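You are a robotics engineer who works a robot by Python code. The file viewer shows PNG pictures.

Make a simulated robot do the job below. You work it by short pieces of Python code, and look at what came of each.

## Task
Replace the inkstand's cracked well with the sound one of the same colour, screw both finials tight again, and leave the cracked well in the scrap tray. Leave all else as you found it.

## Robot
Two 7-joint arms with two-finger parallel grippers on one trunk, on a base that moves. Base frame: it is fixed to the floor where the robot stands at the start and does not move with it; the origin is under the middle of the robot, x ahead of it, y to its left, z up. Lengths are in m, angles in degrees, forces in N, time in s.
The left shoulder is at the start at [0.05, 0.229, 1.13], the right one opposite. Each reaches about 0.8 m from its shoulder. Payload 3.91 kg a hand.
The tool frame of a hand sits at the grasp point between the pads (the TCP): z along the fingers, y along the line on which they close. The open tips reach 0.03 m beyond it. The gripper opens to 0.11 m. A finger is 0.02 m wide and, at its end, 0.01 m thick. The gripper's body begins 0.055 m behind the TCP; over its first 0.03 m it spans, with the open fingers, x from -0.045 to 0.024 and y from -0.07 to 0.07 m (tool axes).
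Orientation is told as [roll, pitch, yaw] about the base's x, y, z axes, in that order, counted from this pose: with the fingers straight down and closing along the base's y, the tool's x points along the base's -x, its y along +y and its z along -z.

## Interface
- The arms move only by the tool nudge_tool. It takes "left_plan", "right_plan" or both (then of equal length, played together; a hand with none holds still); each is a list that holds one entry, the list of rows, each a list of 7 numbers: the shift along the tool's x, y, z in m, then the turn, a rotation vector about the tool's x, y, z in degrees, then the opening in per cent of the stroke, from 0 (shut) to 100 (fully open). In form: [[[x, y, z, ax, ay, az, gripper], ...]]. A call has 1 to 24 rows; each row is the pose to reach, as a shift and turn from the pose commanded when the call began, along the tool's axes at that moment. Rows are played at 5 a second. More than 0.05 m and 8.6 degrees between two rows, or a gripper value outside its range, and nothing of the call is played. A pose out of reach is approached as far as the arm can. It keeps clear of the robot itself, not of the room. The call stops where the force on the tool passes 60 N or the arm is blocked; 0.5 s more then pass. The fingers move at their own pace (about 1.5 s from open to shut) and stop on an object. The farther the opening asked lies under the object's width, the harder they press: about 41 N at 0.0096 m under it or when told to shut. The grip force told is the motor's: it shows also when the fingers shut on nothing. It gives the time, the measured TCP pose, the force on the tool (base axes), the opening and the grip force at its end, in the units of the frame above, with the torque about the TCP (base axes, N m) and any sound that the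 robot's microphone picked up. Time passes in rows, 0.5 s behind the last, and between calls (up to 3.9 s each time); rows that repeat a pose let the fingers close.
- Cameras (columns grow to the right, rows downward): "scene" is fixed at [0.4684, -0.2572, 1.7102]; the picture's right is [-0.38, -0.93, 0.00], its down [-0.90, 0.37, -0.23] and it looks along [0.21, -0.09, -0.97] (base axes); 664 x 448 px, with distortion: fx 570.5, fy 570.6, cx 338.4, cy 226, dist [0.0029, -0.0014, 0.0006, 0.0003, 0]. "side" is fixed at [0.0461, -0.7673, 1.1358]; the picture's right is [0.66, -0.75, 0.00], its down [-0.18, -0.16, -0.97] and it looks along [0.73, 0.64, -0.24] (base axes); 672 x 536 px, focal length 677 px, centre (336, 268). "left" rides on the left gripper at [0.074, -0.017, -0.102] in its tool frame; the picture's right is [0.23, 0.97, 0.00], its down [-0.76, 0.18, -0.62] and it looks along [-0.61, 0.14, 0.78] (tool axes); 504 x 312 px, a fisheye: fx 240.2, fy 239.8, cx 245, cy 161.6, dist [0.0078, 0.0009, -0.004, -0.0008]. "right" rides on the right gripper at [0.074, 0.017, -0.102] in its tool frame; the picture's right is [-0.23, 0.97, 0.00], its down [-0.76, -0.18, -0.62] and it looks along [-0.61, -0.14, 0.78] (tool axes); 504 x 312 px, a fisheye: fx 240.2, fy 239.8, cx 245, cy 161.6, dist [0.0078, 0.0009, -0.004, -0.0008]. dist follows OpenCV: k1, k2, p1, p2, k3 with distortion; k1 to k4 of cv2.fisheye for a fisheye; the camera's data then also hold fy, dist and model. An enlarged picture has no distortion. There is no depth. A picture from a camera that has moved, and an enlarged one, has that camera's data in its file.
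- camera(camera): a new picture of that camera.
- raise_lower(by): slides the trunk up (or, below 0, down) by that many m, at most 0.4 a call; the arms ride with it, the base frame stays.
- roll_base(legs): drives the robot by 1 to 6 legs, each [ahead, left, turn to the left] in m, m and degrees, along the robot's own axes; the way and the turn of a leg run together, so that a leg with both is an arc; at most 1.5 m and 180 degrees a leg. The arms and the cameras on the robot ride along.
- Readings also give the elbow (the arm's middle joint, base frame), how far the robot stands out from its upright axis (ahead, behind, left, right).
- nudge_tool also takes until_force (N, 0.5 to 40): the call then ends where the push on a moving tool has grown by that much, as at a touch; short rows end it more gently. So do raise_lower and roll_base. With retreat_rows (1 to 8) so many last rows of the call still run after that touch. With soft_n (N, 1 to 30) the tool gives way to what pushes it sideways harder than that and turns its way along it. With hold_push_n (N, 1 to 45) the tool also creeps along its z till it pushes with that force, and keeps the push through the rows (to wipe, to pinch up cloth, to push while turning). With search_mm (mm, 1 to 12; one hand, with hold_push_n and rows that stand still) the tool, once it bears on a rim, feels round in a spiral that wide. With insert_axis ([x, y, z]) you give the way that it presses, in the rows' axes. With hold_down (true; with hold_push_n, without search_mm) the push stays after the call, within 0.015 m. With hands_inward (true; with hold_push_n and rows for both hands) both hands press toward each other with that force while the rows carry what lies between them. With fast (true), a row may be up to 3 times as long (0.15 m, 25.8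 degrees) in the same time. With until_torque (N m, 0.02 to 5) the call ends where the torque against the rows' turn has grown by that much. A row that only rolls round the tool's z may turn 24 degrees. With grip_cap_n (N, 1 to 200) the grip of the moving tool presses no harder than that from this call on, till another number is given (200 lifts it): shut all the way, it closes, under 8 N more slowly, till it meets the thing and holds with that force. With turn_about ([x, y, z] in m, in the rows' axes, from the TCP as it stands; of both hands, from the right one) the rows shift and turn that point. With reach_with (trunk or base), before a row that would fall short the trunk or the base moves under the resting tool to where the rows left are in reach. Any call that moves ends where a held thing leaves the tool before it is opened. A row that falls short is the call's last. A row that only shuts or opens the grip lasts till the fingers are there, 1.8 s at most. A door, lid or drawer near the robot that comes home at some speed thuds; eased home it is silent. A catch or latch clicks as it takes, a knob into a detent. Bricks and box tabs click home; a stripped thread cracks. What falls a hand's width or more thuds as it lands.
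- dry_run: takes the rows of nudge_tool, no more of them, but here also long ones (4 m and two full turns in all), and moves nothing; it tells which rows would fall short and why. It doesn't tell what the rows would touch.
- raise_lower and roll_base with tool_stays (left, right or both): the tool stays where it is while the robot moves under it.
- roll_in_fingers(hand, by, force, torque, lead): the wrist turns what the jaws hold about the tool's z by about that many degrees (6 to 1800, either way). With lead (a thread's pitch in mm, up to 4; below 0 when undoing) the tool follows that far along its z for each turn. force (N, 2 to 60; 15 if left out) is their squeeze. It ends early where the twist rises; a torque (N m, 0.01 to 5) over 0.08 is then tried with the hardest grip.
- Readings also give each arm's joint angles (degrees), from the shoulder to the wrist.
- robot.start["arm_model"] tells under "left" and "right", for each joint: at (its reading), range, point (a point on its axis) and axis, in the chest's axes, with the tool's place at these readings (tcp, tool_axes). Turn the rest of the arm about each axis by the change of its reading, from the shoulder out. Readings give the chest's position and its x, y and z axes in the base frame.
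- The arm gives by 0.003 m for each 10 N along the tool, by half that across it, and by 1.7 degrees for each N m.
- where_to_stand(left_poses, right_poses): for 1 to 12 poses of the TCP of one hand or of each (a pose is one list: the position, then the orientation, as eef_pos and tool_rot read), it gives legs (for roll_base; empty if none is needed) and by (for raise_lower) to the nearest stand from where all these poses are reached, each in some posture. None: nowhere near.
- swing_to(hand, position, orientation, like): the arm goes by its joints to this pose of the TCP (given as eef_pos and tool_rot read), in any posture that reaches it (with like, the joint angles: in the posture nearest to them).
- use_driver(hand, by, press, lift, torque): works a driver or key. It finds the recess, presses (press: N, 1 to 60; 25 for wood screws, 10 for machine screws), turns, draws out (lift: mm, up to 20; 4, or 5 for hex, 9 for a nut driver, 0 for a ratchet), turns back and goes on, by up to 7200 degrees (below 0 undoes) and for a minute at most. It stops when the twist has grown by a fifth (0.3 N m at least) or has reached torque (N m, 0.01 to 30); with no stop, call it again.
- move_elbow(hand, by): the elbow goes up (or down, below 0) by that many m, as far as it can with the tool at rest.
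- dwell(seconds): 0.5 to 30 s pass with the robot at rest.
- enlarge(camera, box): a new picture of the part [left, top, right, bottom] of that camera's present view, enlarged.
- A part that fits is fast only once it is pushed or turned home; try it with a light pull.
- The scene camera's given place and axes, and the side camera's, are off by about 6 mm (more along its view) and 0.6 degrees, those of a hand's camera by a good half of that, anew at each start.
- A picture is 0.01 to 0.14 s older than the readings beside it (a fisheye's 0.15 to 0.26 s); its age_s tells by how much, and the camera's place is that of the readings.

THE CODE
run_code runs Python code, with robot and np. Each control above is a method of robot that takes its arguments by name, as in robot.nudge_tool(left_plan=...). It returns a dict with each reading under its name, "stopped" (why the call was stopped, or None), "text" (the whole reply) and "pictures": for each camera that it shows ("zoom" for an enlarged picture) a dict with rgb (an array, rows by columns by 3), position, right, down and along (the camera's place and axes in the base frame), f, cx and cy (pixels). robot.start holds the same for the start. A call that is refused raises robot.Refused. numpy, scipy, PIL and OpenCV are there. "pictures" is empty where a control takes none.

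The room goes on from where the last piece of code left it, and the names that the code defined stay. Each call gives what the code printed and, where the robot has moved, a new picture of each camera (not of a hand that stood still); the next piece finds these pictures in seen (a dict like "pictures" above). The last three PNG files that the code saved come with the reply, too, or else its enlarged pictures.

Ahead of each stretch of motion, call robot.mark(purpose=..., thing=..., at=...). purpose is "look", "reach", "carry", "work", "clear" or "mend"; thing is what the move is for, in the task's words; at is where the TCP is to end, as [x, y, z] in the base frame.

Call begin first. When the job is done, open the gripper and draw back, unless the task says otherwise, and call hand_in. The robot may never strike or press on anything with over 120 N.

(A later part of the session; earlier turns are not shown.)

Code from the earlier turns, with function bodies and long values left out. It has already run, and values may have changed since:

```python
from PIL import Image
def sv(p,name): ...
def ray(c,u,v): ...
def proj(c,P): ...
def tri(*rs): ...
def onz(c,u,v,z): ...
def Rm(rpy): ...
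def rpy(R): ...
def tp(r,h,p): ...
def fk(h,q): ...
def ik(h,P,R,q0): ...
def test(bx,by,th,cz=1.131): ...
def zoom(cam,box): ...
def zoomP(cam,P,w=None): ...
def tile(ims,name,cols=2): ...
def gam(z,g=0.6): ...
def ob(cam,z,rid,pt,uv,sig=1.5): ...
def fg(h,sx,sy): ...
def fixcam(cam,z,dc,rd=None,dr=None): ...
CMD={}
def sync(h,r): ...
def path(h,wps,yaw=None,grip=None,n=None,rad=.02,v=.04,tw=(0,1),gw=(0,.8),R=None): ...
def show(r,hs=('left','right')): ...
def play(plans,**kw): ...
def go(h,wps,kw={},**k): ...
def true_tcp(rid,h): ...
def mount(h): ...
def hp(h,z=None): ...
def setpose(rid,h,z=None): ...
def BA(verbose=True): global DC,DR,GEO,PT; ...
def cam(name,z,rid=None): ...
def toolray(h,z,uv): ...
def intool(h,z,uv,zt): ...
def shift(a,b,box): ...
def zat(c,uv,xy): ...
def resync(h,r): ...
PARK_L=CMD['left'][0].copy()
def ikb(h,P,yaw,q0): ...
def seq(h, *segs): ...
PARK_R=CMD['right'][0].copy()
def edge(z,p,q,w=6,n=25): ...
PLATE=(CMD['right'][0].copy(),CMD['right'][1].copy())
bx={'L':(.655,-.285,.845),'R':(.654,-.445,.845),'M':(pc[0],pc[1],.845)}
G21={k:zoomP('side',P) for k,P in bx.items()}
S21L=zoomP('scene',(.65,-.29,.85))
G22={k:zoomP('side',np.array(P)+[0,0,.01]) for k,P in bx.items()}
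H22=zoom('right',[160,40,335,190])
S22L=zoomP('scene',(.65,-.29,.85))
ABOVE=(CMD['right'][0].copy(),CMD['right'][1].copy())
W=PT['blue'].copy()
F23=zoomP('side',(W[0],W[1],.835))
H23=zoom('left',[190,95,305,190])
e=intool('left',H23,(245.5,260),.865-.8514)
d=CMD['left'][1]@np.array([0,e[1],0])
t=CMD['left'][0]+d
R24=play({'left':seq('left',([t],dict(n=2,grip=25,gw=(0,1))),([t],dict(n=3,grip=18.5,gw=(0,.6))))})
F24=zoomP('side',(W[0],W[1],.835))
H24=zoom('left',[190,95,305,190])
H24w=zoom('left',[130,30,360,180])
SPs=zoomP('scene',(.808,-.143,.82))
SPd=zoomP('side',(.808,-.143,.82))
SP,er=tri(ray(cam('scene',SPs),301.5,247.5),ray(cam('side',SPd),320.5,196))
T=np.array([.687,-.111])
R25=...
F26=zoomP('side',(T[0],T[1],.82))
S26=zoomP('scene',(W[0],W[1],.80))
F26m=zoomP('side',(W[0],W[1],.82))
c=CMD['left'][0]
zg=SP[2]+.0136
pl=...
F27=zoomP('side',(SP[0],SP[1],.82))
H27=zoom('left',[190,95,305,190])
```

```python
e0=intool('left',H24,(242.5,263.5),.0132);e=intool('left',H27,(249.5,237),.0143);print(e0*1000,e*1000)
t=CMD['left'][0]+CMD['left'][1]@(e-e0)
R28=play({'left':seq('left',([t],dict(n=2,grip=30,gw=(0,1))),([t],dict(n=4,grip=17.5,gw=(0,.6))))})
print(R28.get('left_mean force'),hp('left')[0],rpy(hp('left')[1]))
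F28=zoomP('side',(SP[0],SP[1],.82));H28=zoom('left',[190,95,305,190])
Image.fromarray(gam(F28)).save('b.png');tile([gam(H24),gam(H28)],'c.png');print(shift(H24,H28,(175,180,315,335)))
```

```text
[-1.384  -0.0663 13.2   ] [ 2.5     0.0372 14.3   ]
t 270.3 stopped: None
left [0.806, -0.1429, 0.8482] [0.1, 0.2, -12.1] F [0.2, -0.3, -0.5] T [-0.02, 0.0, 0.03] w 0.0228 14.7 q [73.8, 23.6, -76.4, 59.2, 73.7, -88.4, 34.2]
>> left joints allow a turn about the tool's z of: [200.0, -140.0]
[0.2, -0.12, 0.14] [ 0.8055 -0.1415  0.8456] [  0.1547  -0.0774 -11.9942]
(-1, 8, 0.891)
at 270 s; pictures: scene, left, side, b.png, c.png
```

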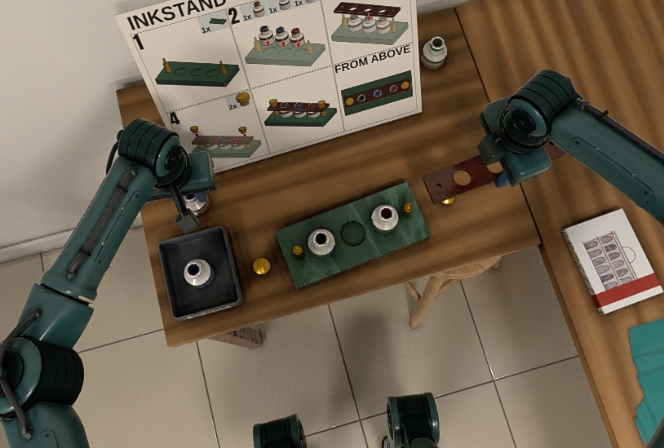

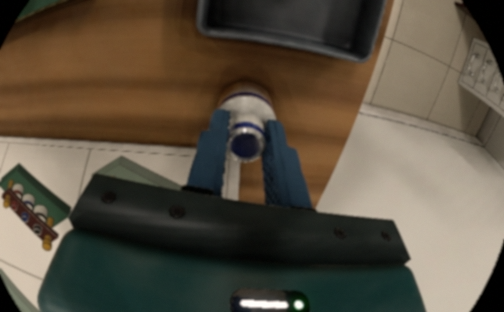

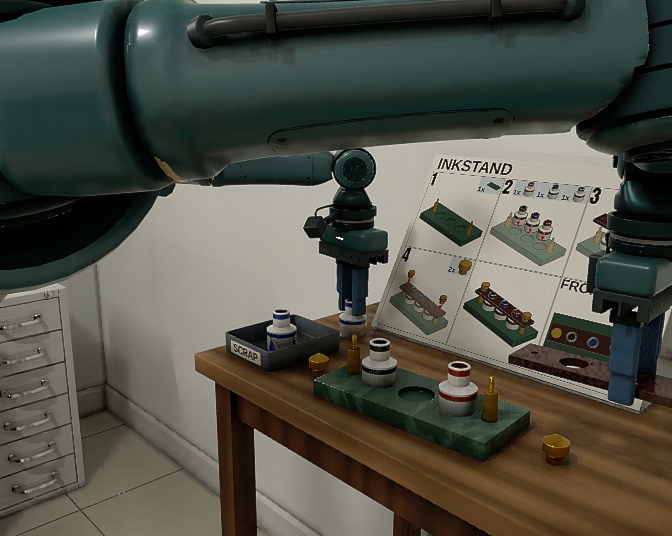

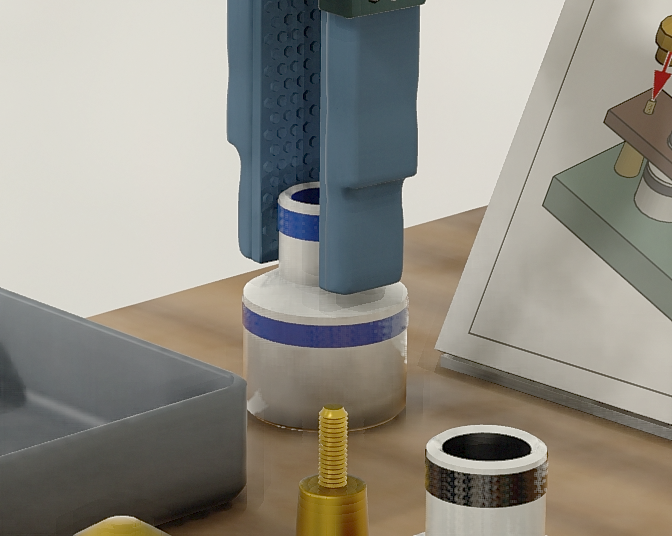

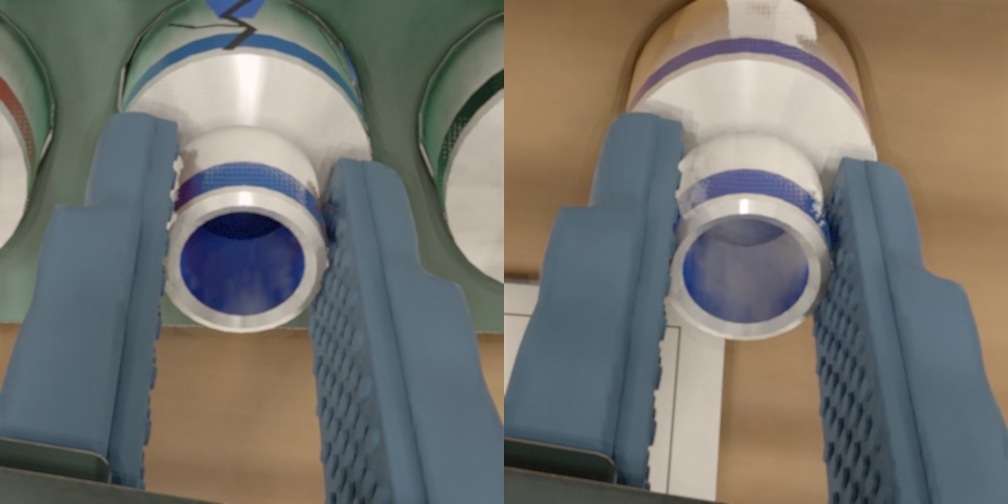

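```python
CMD['left']=(CMD['left'][0]+[.0027,-.0005,0],CMD['left'][1]);c=CMD['left'][0];print(c)
s=np.array([.6538,-.3643,.8643])
robot.mark(purpose='carry',thing='sound blue well',at=list(s))
pl=seq('left',([[c[0],c[1],.945],[s[0],s[1],.945],[s[0],s[1],s[2]+.011]],dict(rad=.03,v=.038)),([[s[0],s[1],s[2]+.0095]],dict(n=3)))
print(len(pl[0]),robot.dry_run(left_plan=[pl[0]])['text'])
R29=play({'left':pl});print(hp('left')[0])
F29=zoomP('side',(W[0],W[1],.82));H29=zoom('left',[190,95,305,190]);H29w=zoom('left',[130,30,360,180]);S29=zoomP('scene',(W[0],W[1],.80))
tile([gam(F26m),gam(F29)],'a.png');tile([gam(H29),gam(H29w)],'b.png');tile([S26,S29],'c.png');print(shift(H28,H29,(175,180,315,335)))
```

```text
[ 0.8055 -0.142   0.8476]
18 every row is in reach
t 274.0 stopped: None
left [0.6538, -0.3666, 0.8741] [0.1, 0.2, -12.1] F [-0.6, 0.1, 0.2] T [-0.01, -0.01, 0.0] w 0.0228 15.5 q [74.3, -1.9, -79.3, 65.8, 71.1, -93.6, 65.7]
>> left joints allow a turn about the tool's z of: [240.0, -110.0]
[ 0.6548 -0.3644  0.8733]
(0, 0, 0.902)
at 274 s; pictures: scene, left, side, a.png, b.png, c.png
```

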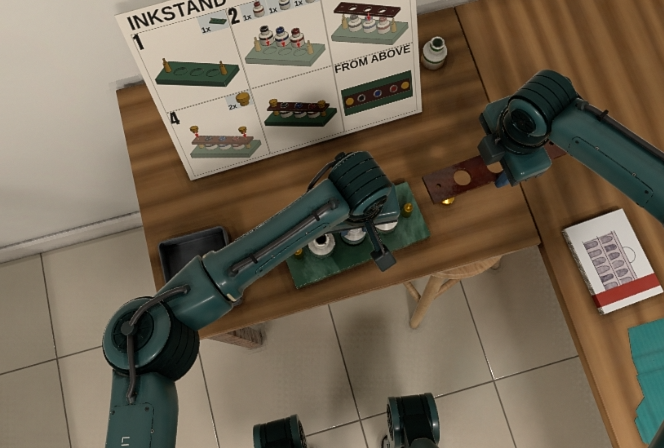

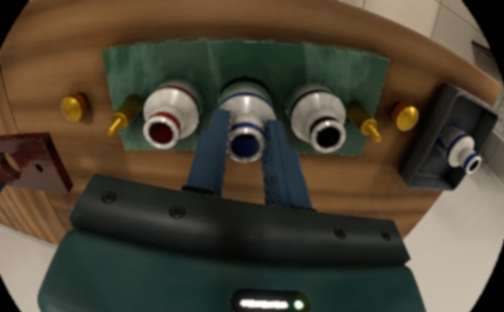

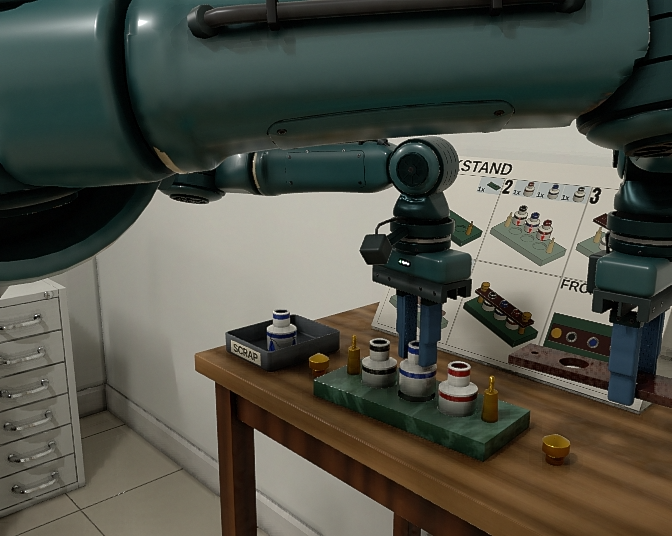

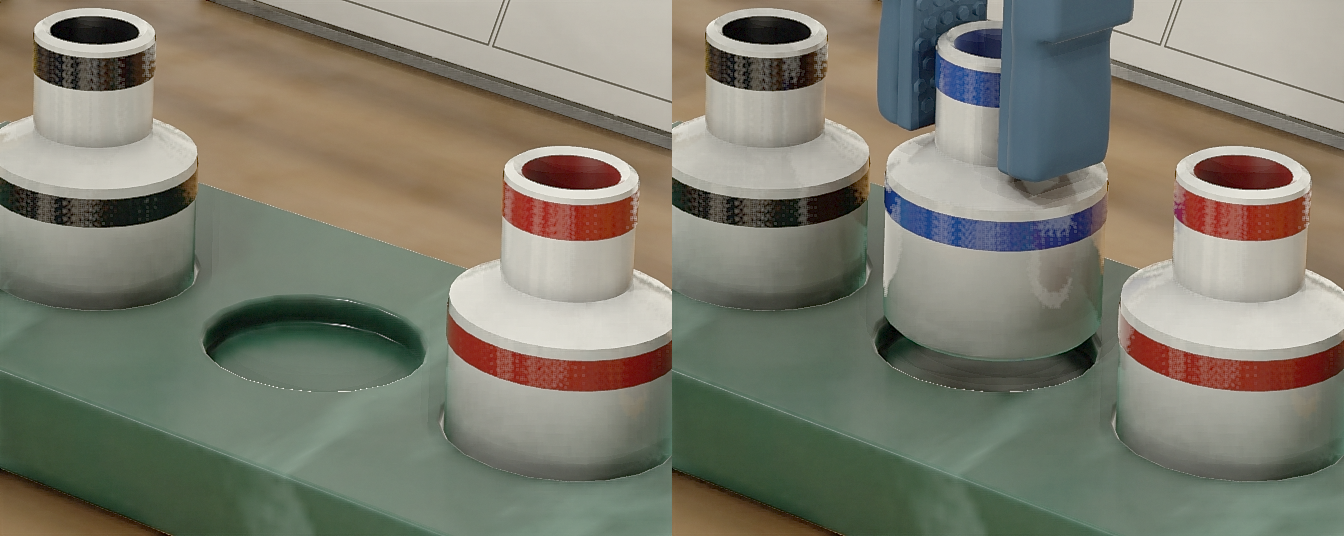

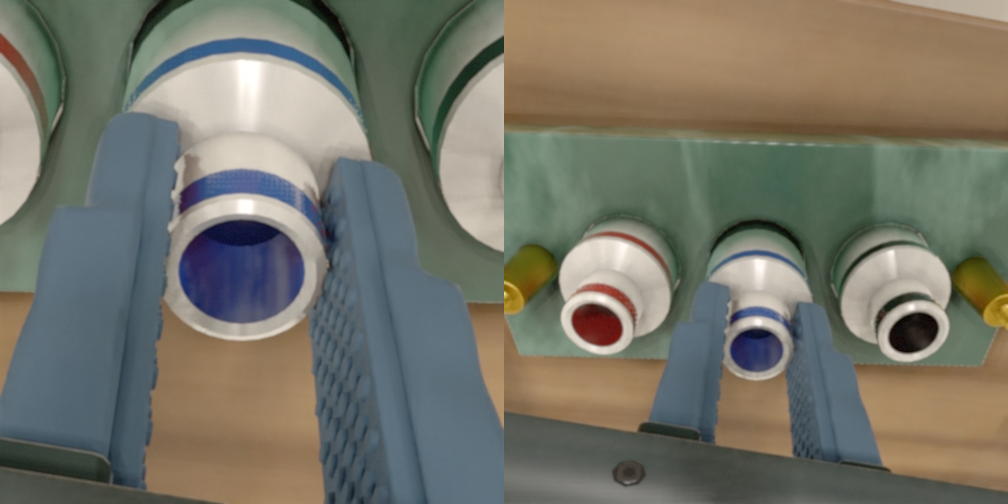

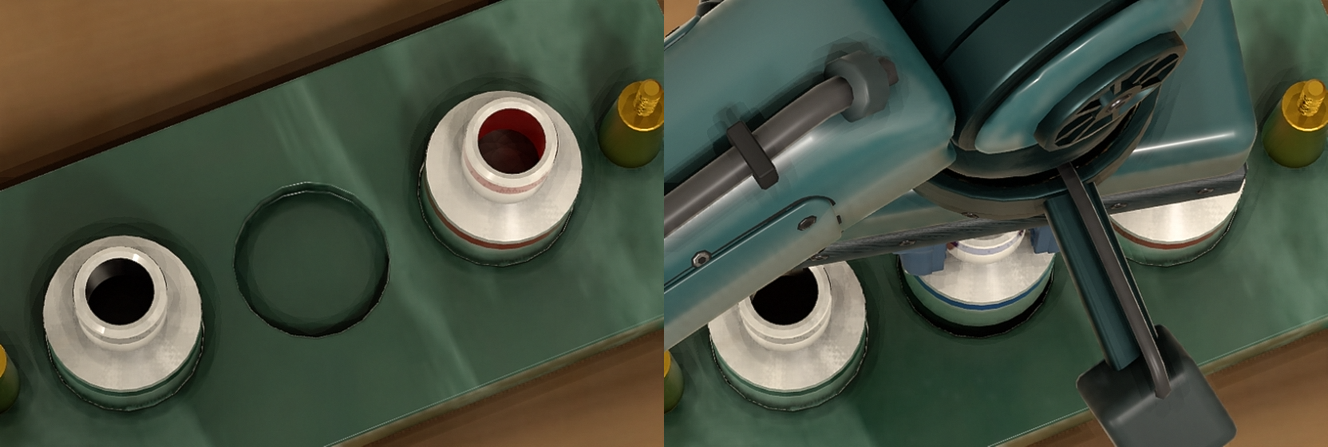

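```python
a0=[intool('left',H24w,uv,.0132) for uv in ((83,341.5),(416,348.5))]
for dz in (.0085,.0093,.010):
    a1=[intool('left',H29w,uv,.0132+dz) for uv in ((92.5,324.5),(411.5,332))]
    print(dz,(np.mean(a1,0)-np.mean(a0,0))*1000,np.linalg.norm(a1[0]-a1[1])*1000,np.linalg.norm(a0[0]-a0[1])*1000)
for zt in (.0115,.012,.0132): print('well in hand',(intool('left',H29,(241.5,271.5),zt)-e0)*1000)
Image.fromarray(gam(F29)[200:410,180:460]).resize((1120,840),Image.BICUBIC).save('a.png')
Image.fromarray(gam(S29)[200:360,210:420]).resize((1050,800),Image.BICUBIC).save('b.png')
print(F29['cx'],F29['cy'],F24['cx'],F24['cy'])
```

```text
0.0085 [1.3757 0.537  8.5   ] 109.89550656993144 110.14245004455498
0.0093 [0.895  0.6508 9.3   ] 110.5852718744493 110.14245004455498
0.01 [ 0.4745  0.7504 10.    ] 111.18881651590242 110.14245004455498
well in hand [-0.2378 -0.0904 -1.7   ]
well in hand [-0.5731 -0.0121 -1.2   ]
well in hand [-1.3778  0.1761  0.    ]
-168.2 -413.1 -171.0 -340.7
at 274 s; pictures: a.png, b.png
```

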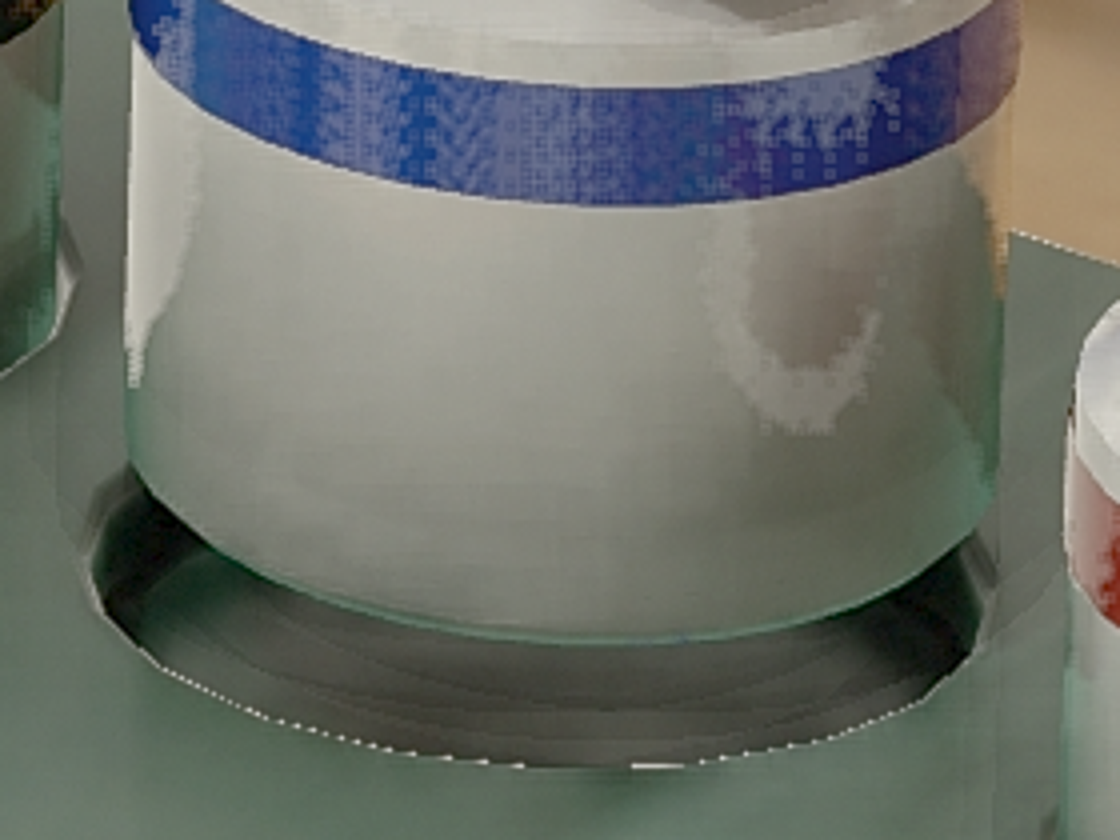

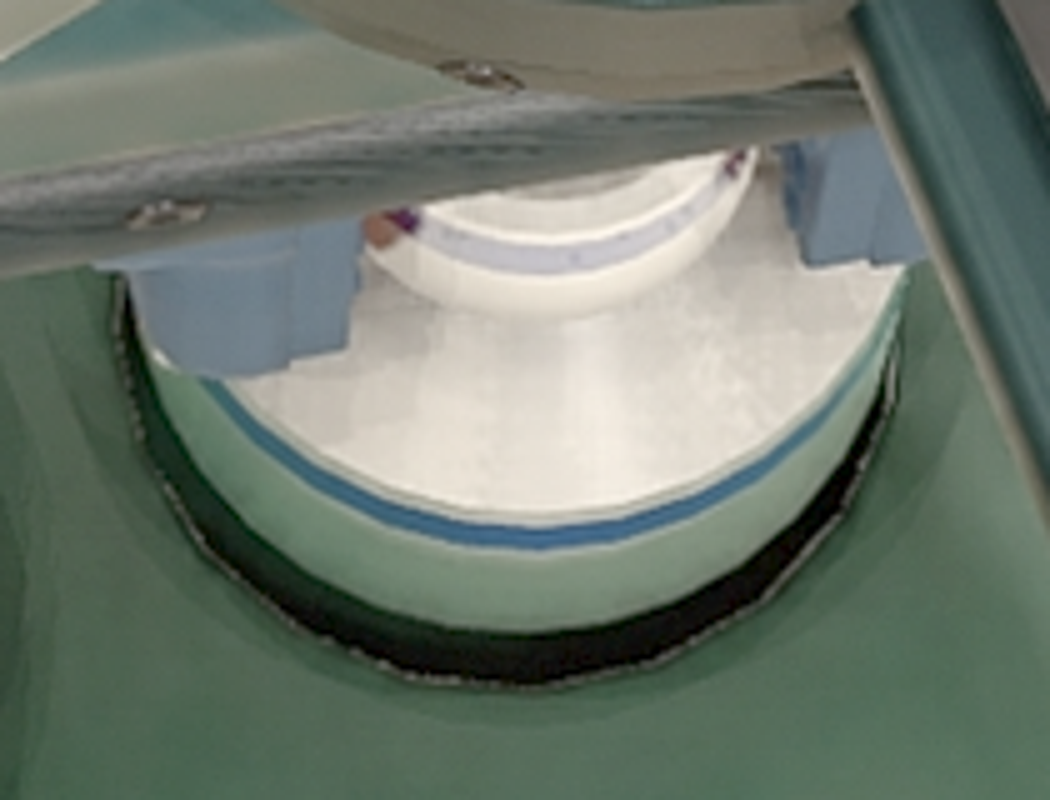

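```python
t=CMD['left'][0]+CMD['left'][1]@np.array([.0011,.00035,0])
R30=play({'left':seq('left',([t+[0,0,-.002]],dict(n=2)),([t+[0,0,-.014]],dict(n=5)))},until_force=3)
print(hp('left')[0])
F30=zoomP('side',(W[0],W[1],.835));H30=zoom('left',[190,95,305,190])
tile([gam(F23),gam(F30)],'a.png');tile([gam(H24),gam(H30)],'b.png')
```

```text
t 276.0 stopped: stopped in row 7 (left hand): the force on the tool changed by as much as was asked; the commanded pose now lies on the row's line, as far along as the tool got
left [0.6529, -0.3649, 0.8636] [0.0, 0.0, -12.0] F [0.1, 0.5, 0.1] T [-0.04, -0.02, -0.02] w 0.0228 15.1 q [73.2, -1.9, -79.7, 65.7, 70.2, -92.7, 65.7]
>> left joints allow a turn about the tool's z of: [240.0, -110.0] | stopped in row 7 (left hand): the force on the tool changed by as much as was asked; the commanded pose now lies on the row's line, as far along as the tool got
[ 0.6522 -0.3646  0.8633]
at 276 s; pictures: scene, left, side, a.png, b.png
```

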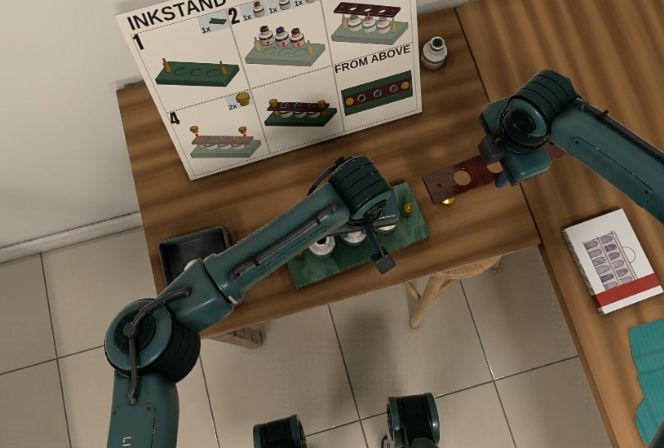

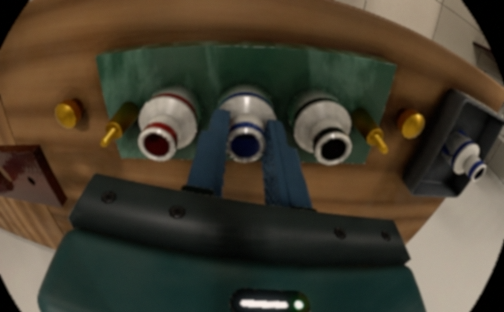

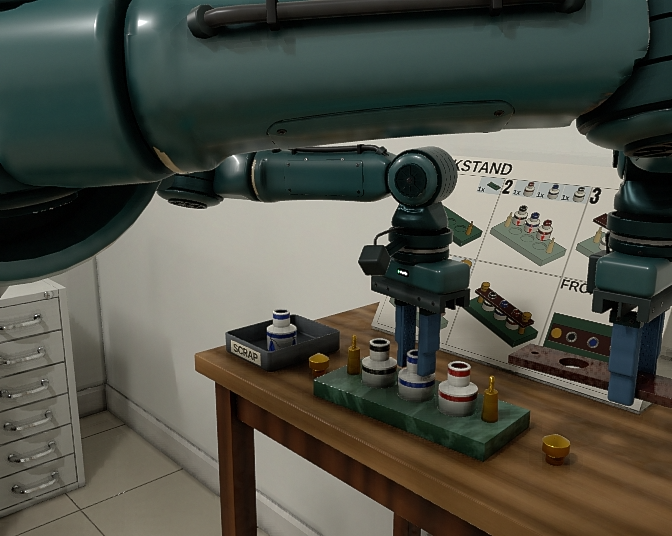

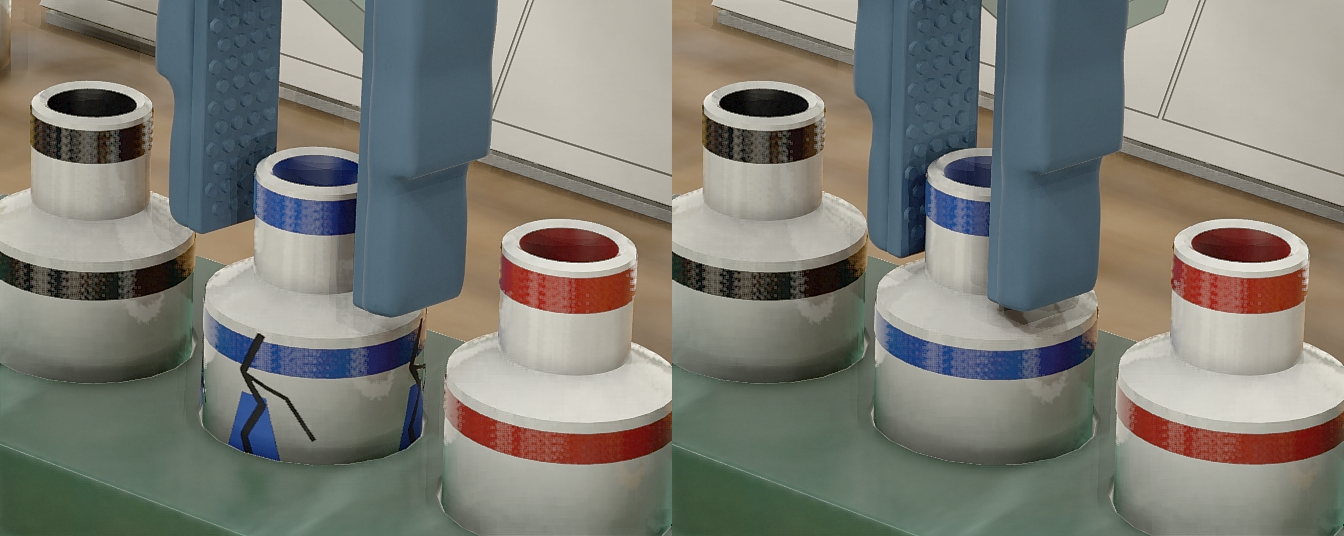

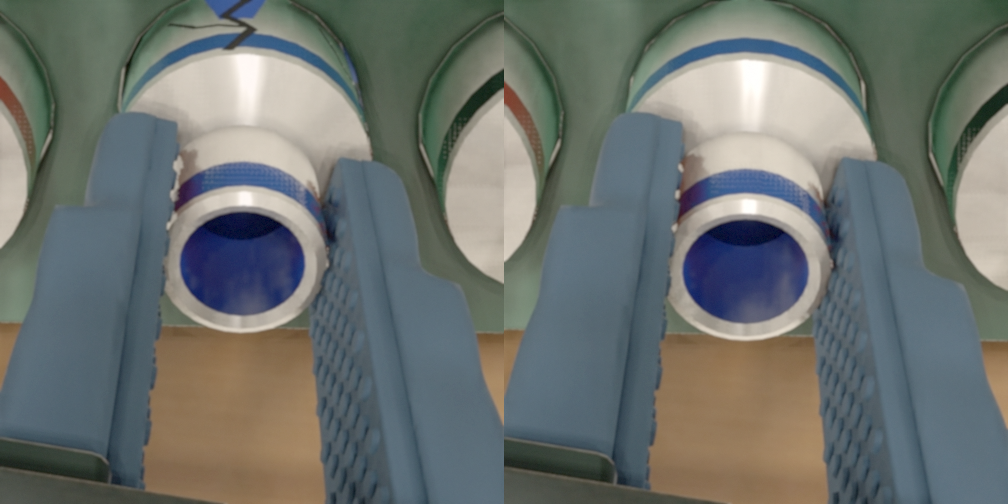

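```python
resync('left',R30);c=CMD['left'][0];a=ABOVE[0]
pl=seq('left',([c],dict(n=2,grip=34,gw=(0,.5))),([[c[0],c[1],.93],[.66,-.19,.93]],dict(rad=.03,yaw=-12)))
pr=seq('right',([CMD['right'][0]],dict(n=6)),([[a[0],a[1],.905],a+[0,0,.001]],dict(rad=.02)),([a],dict(n=2)))
print(len(pl[0]),len(pr[0]))
robot.mark(purpose='carry',thing='top plate of the inkstand',at=list(PLATE[0]))
R31=play({'left':pl,'right':pr})
G31={k:zoomP('side',np.array(P)+[0,0,.01]) for k,P in bx.items()};H31=zoom('right',[160,40,335,190]);S31L=zoomP('scene',(.65,-.29,.85))
tile([gam(G31['L']),gam(G31['R'])],'a.png');tile([S22L,S31L],'b.png');tile([gam(H22),gam(H31)],'c.png')
print('plate L',shift(G22['L'],G31['L'],(120,165,300,215)),'post L',shift(G22['L'],G31['L'],(215,300,310,400)),'plate R',shift(G22['R'],G31['R'],(350,185,560,300)),'post R',shift(G22['R'],G31['R'],(330,350,440,450)))
print('scene plate',shift(S22L,S31L,(125,185,190,260)),shift(S22L,S31L,(170,310,250,375)),'base',shift(S22L,S31L,(90,150,135,190)))
```

```text
sync left [ 0.6525 -0.3648  0.8634] [  0.0596  -0.0174 -12.013 ]
10 17
t 280.0 stopped: None
left [0.6608, -0.1916, 0.9274] [0.0, 0.0, -12.0] F [-0.7, -0.1, 0.0] T [0.0, -0.01, 0.0] w 0.0379 0.1 q [73.5, 29.7, -71.6, 99.2, 77.3, -102.1, 65.9]
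right [0.6565, -0.3648, 0.882] [0.0, 0.2, 89.1] F [-0.5, -0.1, -0.3] T [0.0, 0.01, -0.02] w 0.0454 23.6 q [94.2, 20.0, -107.1, 85.6, 95.3, -74.9, -37.0]
>> left joints allow a turn about the tool's z of: [240.0, -110.0] | right joints allow a turn about the tool's z of: [210.0, -130.0]
plate L (4, 7, 0.94) post L (0, 0, 0.946) plate R (4, 1, 0.901) post R (0, 0, 0.996)
scene plate (0, 0, 0.931) (0, 0, 0.777) base (0, 0, 0.99)
at 280 s; pictures: scene, right, left, side, a.png, b.png, c.png
```

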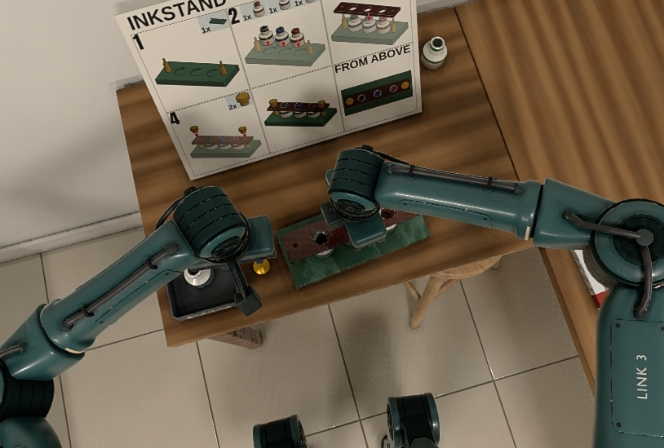

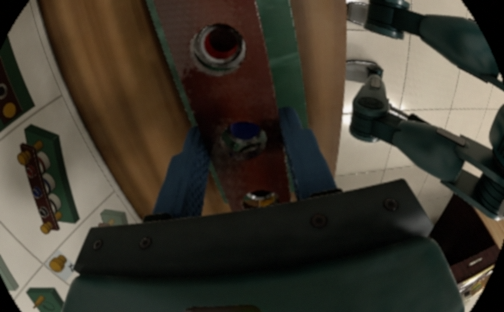

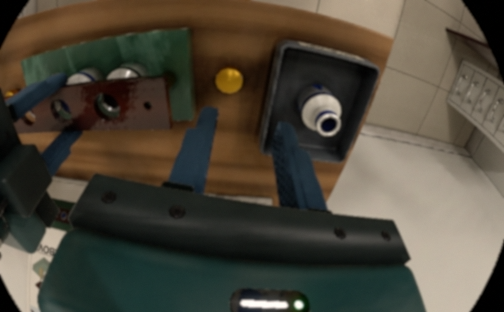

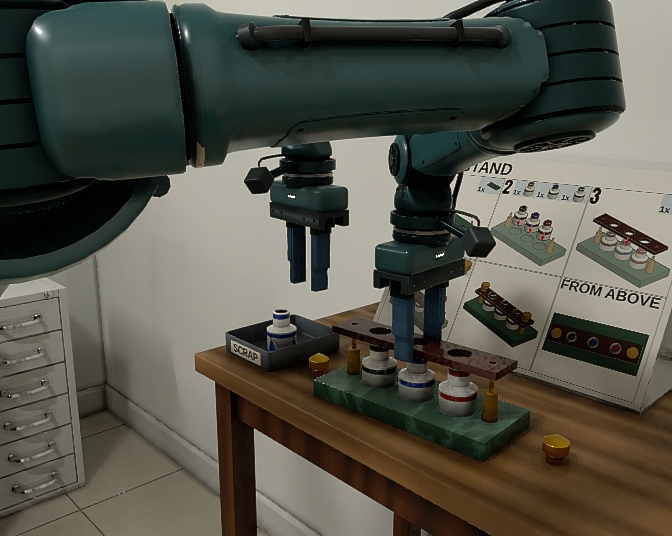

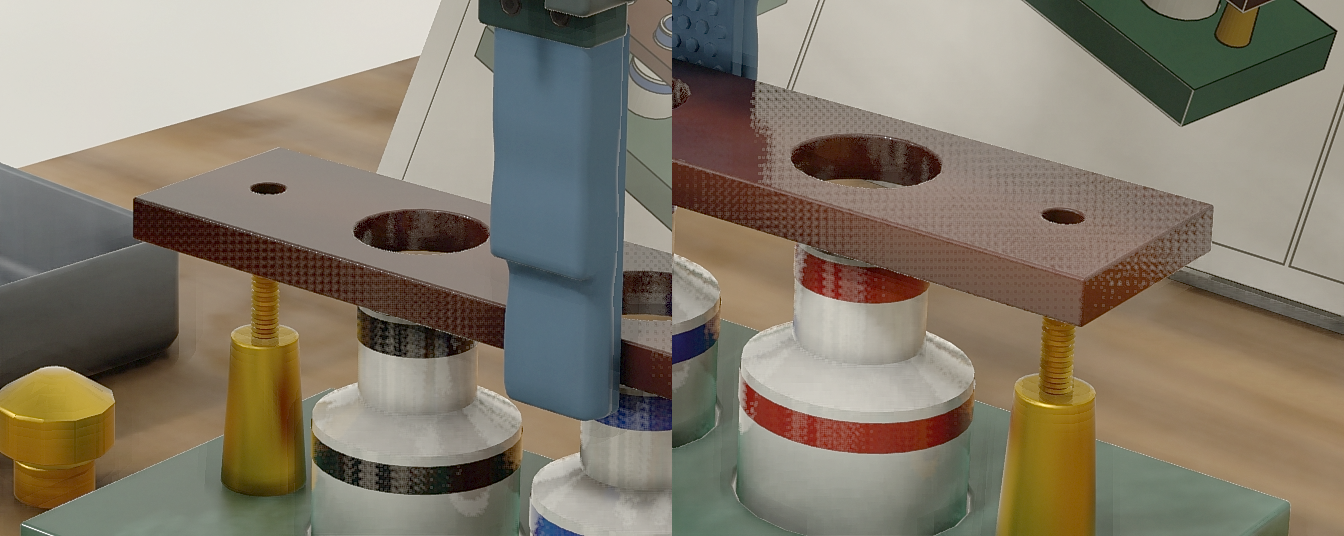

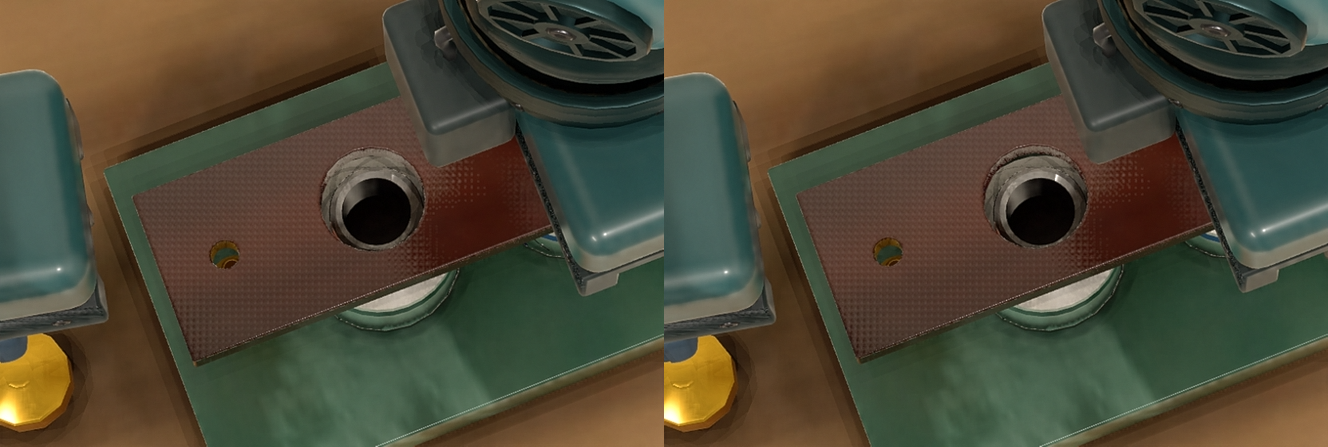

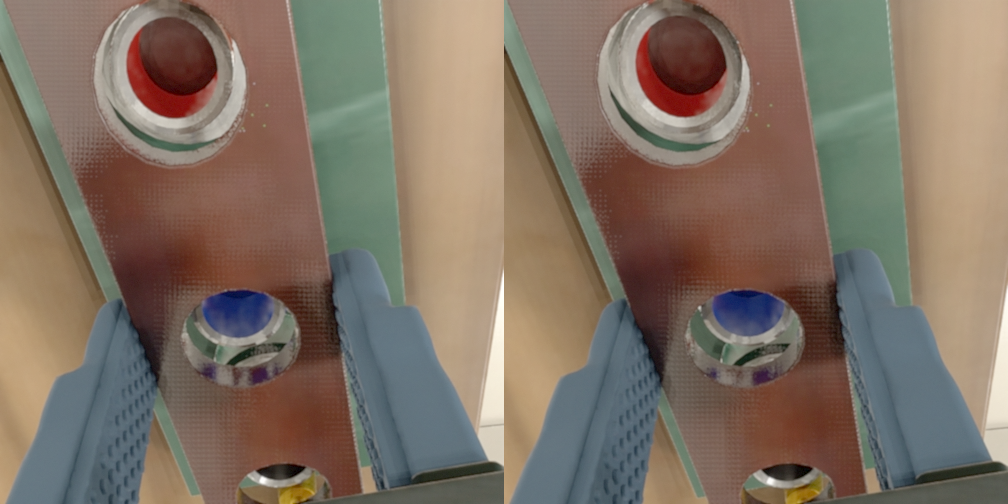

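```python
t=CMD['right'][0]+[-.0007,.0001,0]
R32=play({'right':seq('right',([t+[0,0,-.001]],dict(n=2)),([t+[0,0,-.027]],dict(n=8)))},until_force=4)
print(hp('right')[0])
G32={k:zoomP('side',P) for k,P in bx.items()};S32L=zoomP('scene',(.65,-.29,.85))
tile([gam(G32['L']),gam(G32['R'])],'a.png');tile([S21L,S32L],'b.png')
print('plate L',shift(G21['L'],G32['L'],(120,245,200,310)),'post L',shift(G21['L'],G32['L'],(215,360,310,455)),'plate R',shift(G21['R'],G32['R'],(400,320,560,410)),'post R',shift(G21['R'],G32['R'],(320,430,440,530)))
```

```text
t 282.6 stopped: stopped in row 10 (right hand): the force on the tool changed by as much as was asked; the commanded pose now lies on the row's line, as far along as the tool got
right [0.655, -0.3653, 0.8597] [0.1, -0.1, 89.2] F [-0.6, 0.3, 0.1] T [0.01, 0.01, -0.02] w 0.0454 23.1 q [92.1, 19.7, -108.8, 84.9, 93.9, -72.1, -37.1]
>> right joints allow a turn about the tool's z of: [210.0, -130.0] | stopped in row 10 (right hand): the force on the tool changed by as much as was asked; the commanded pose now lies on the row's line, as far along as the tool got
[ 0.6568 -0.3667  0.8572]
plate L (-1, 2, 0.967) post L (0, 0, 0.996) plate R (2, 1, 0.979) post R (0, 0, 0.996)
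at 283 s; pictures: scene, right, side, a.png, b.png
```

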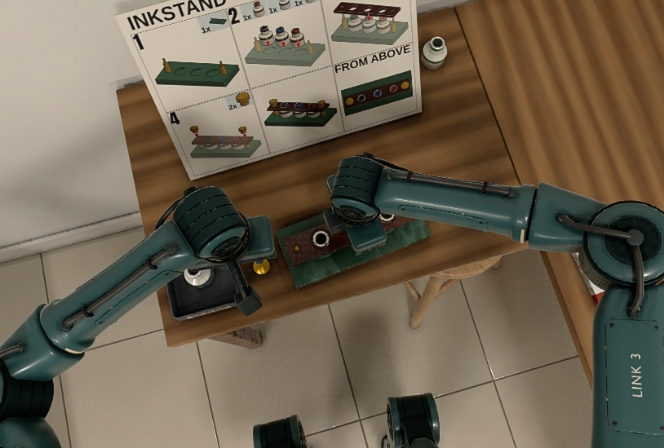

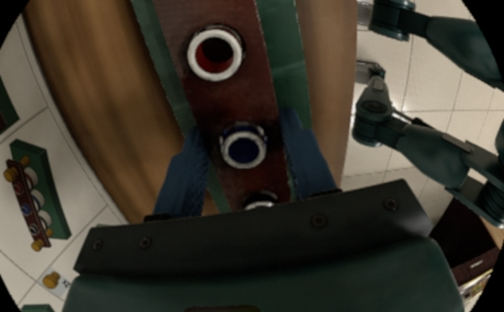

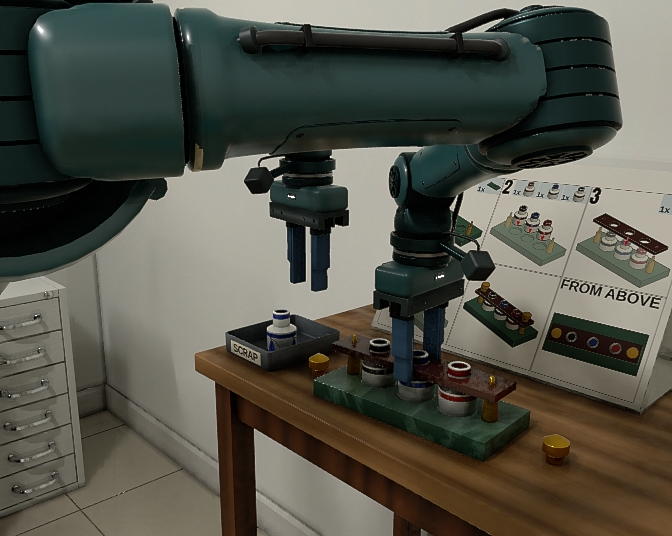

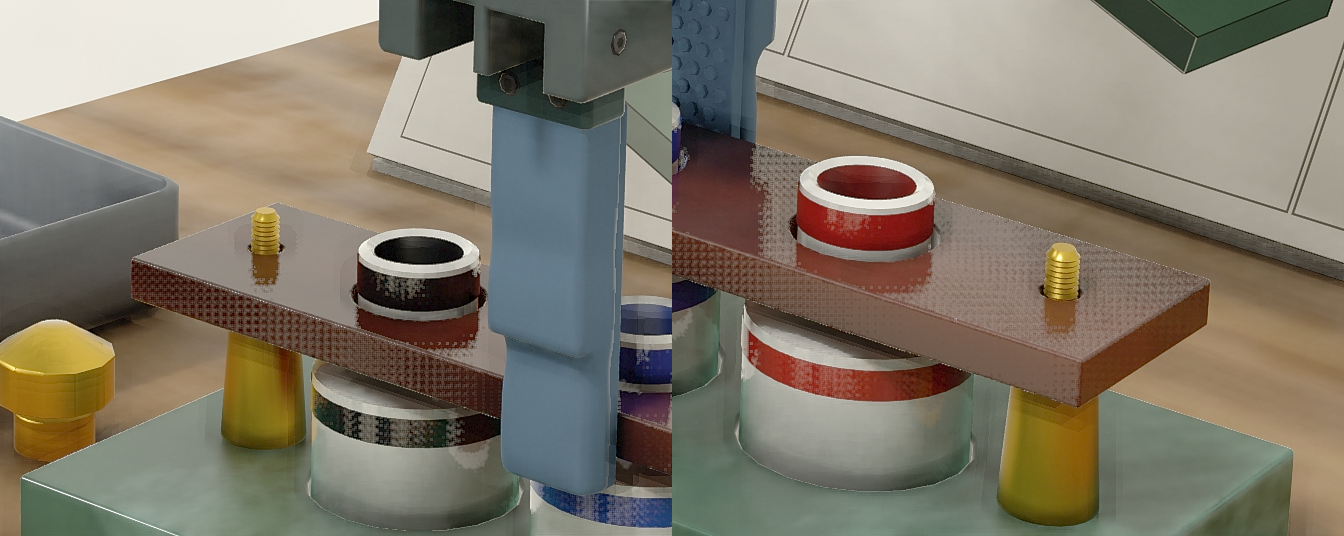

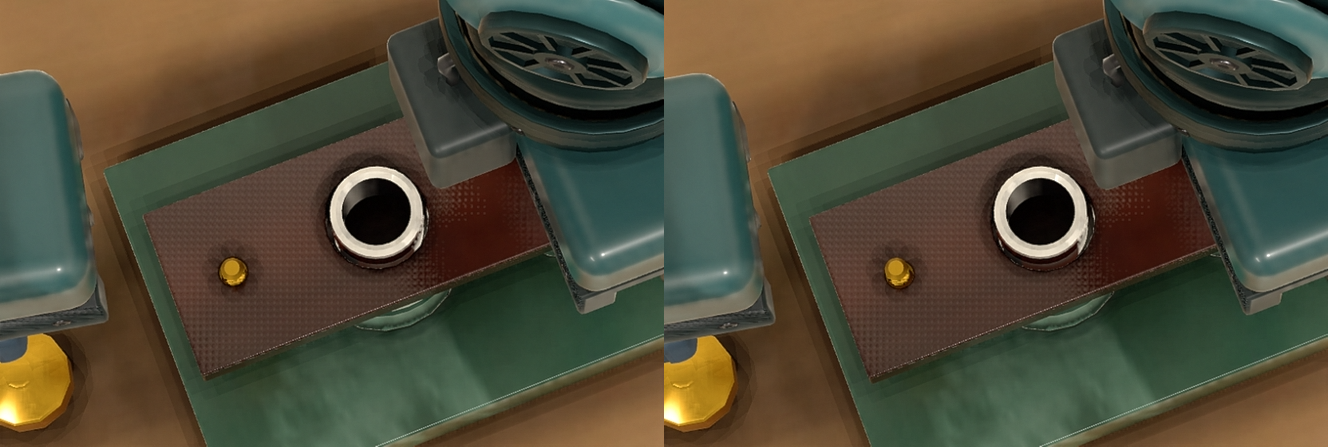

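```python
CMD['right']=(np.array([.6553,-.3657,.8585]),PLATE[1]);c=CMD['right'][0]
CMD['left']=(CMD['left'][0]+[.0005,-.001,-.0015],CMD['left'][1]);l0=CMD['left'][0]
PR=PARK_R+[0,0,.0005];PL=PARK_L+[0,0,.0003]
pr=seq('right',([c],dict(n=2,grip=54,gw=(0,.5))),([[c[0],c[1],.905],[PR[0],PR[1],.905],PR+[0,0,.001]],dict(rad=.025,grip=37,gw=(.3,.75),yaw=90)),([PR],dict(n=2)))
pl=seq('left',([l0],dict(n=6)),([[PL[0],PL[1],.89],PL+[0,0,.001]],dict(rad=.02,yaw=-12,v=.025)),([PL],dict(n=2)))
print(len(pl[0]),len(pr[0]))
robot.mark(purpose='reach',thing='both finials',at=list(PR))
R33=play({'left':pl,'right':pr});print(hp('left')[0],hp('right')[0],R33['right_elbow'])
F33L=zoomP('side',(.66,-.207,.805));F33R=zoomP('side',(.655,-.535,.805));H33L=zoom('left',[190,95,305,190]);H33R=zoom('right',[190,95,305,190])
tile([gam(F33L),gam(F33R)],'a.png');tile([gam(H33L),gam(H33R)],'b.png')
```

```text
14 14
t 285.9 stopped: None
left [0.6598, -0.2055, 0.8203] [0.0, 0.1, -12.0] F [-0.1, -0.1, -0.1] T [0.01, 0.04, 0.01] w 0.0379 0.0 q [64.4, 26.8, -78.2, 92.6, 67.3, -90.7, 63.4]
right [0.6552, -0.5351, 0.8207] [0.2, 0.1, 89.7] F [0.0, 0.6, -0.2] T [-0.03, -0.01, 0.02] w 0.0406 0.0 q [89.0, 37.6, -111.8, 80.5, 93.1, -68.1, -59.3]
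>> left joints allow a turn about the tool's z of: [240.0, -130.0] | right joints allow a turn about the tool's z of: [230.0, -110.0]
[ 0.6596 -0.2042  0.8205] [ 0.6533 -0.5352  0.8195] [0.4059, -0.6572, 1.1273]
at 286 s; pictures: scene, right, left, side, a.png, b.png
```

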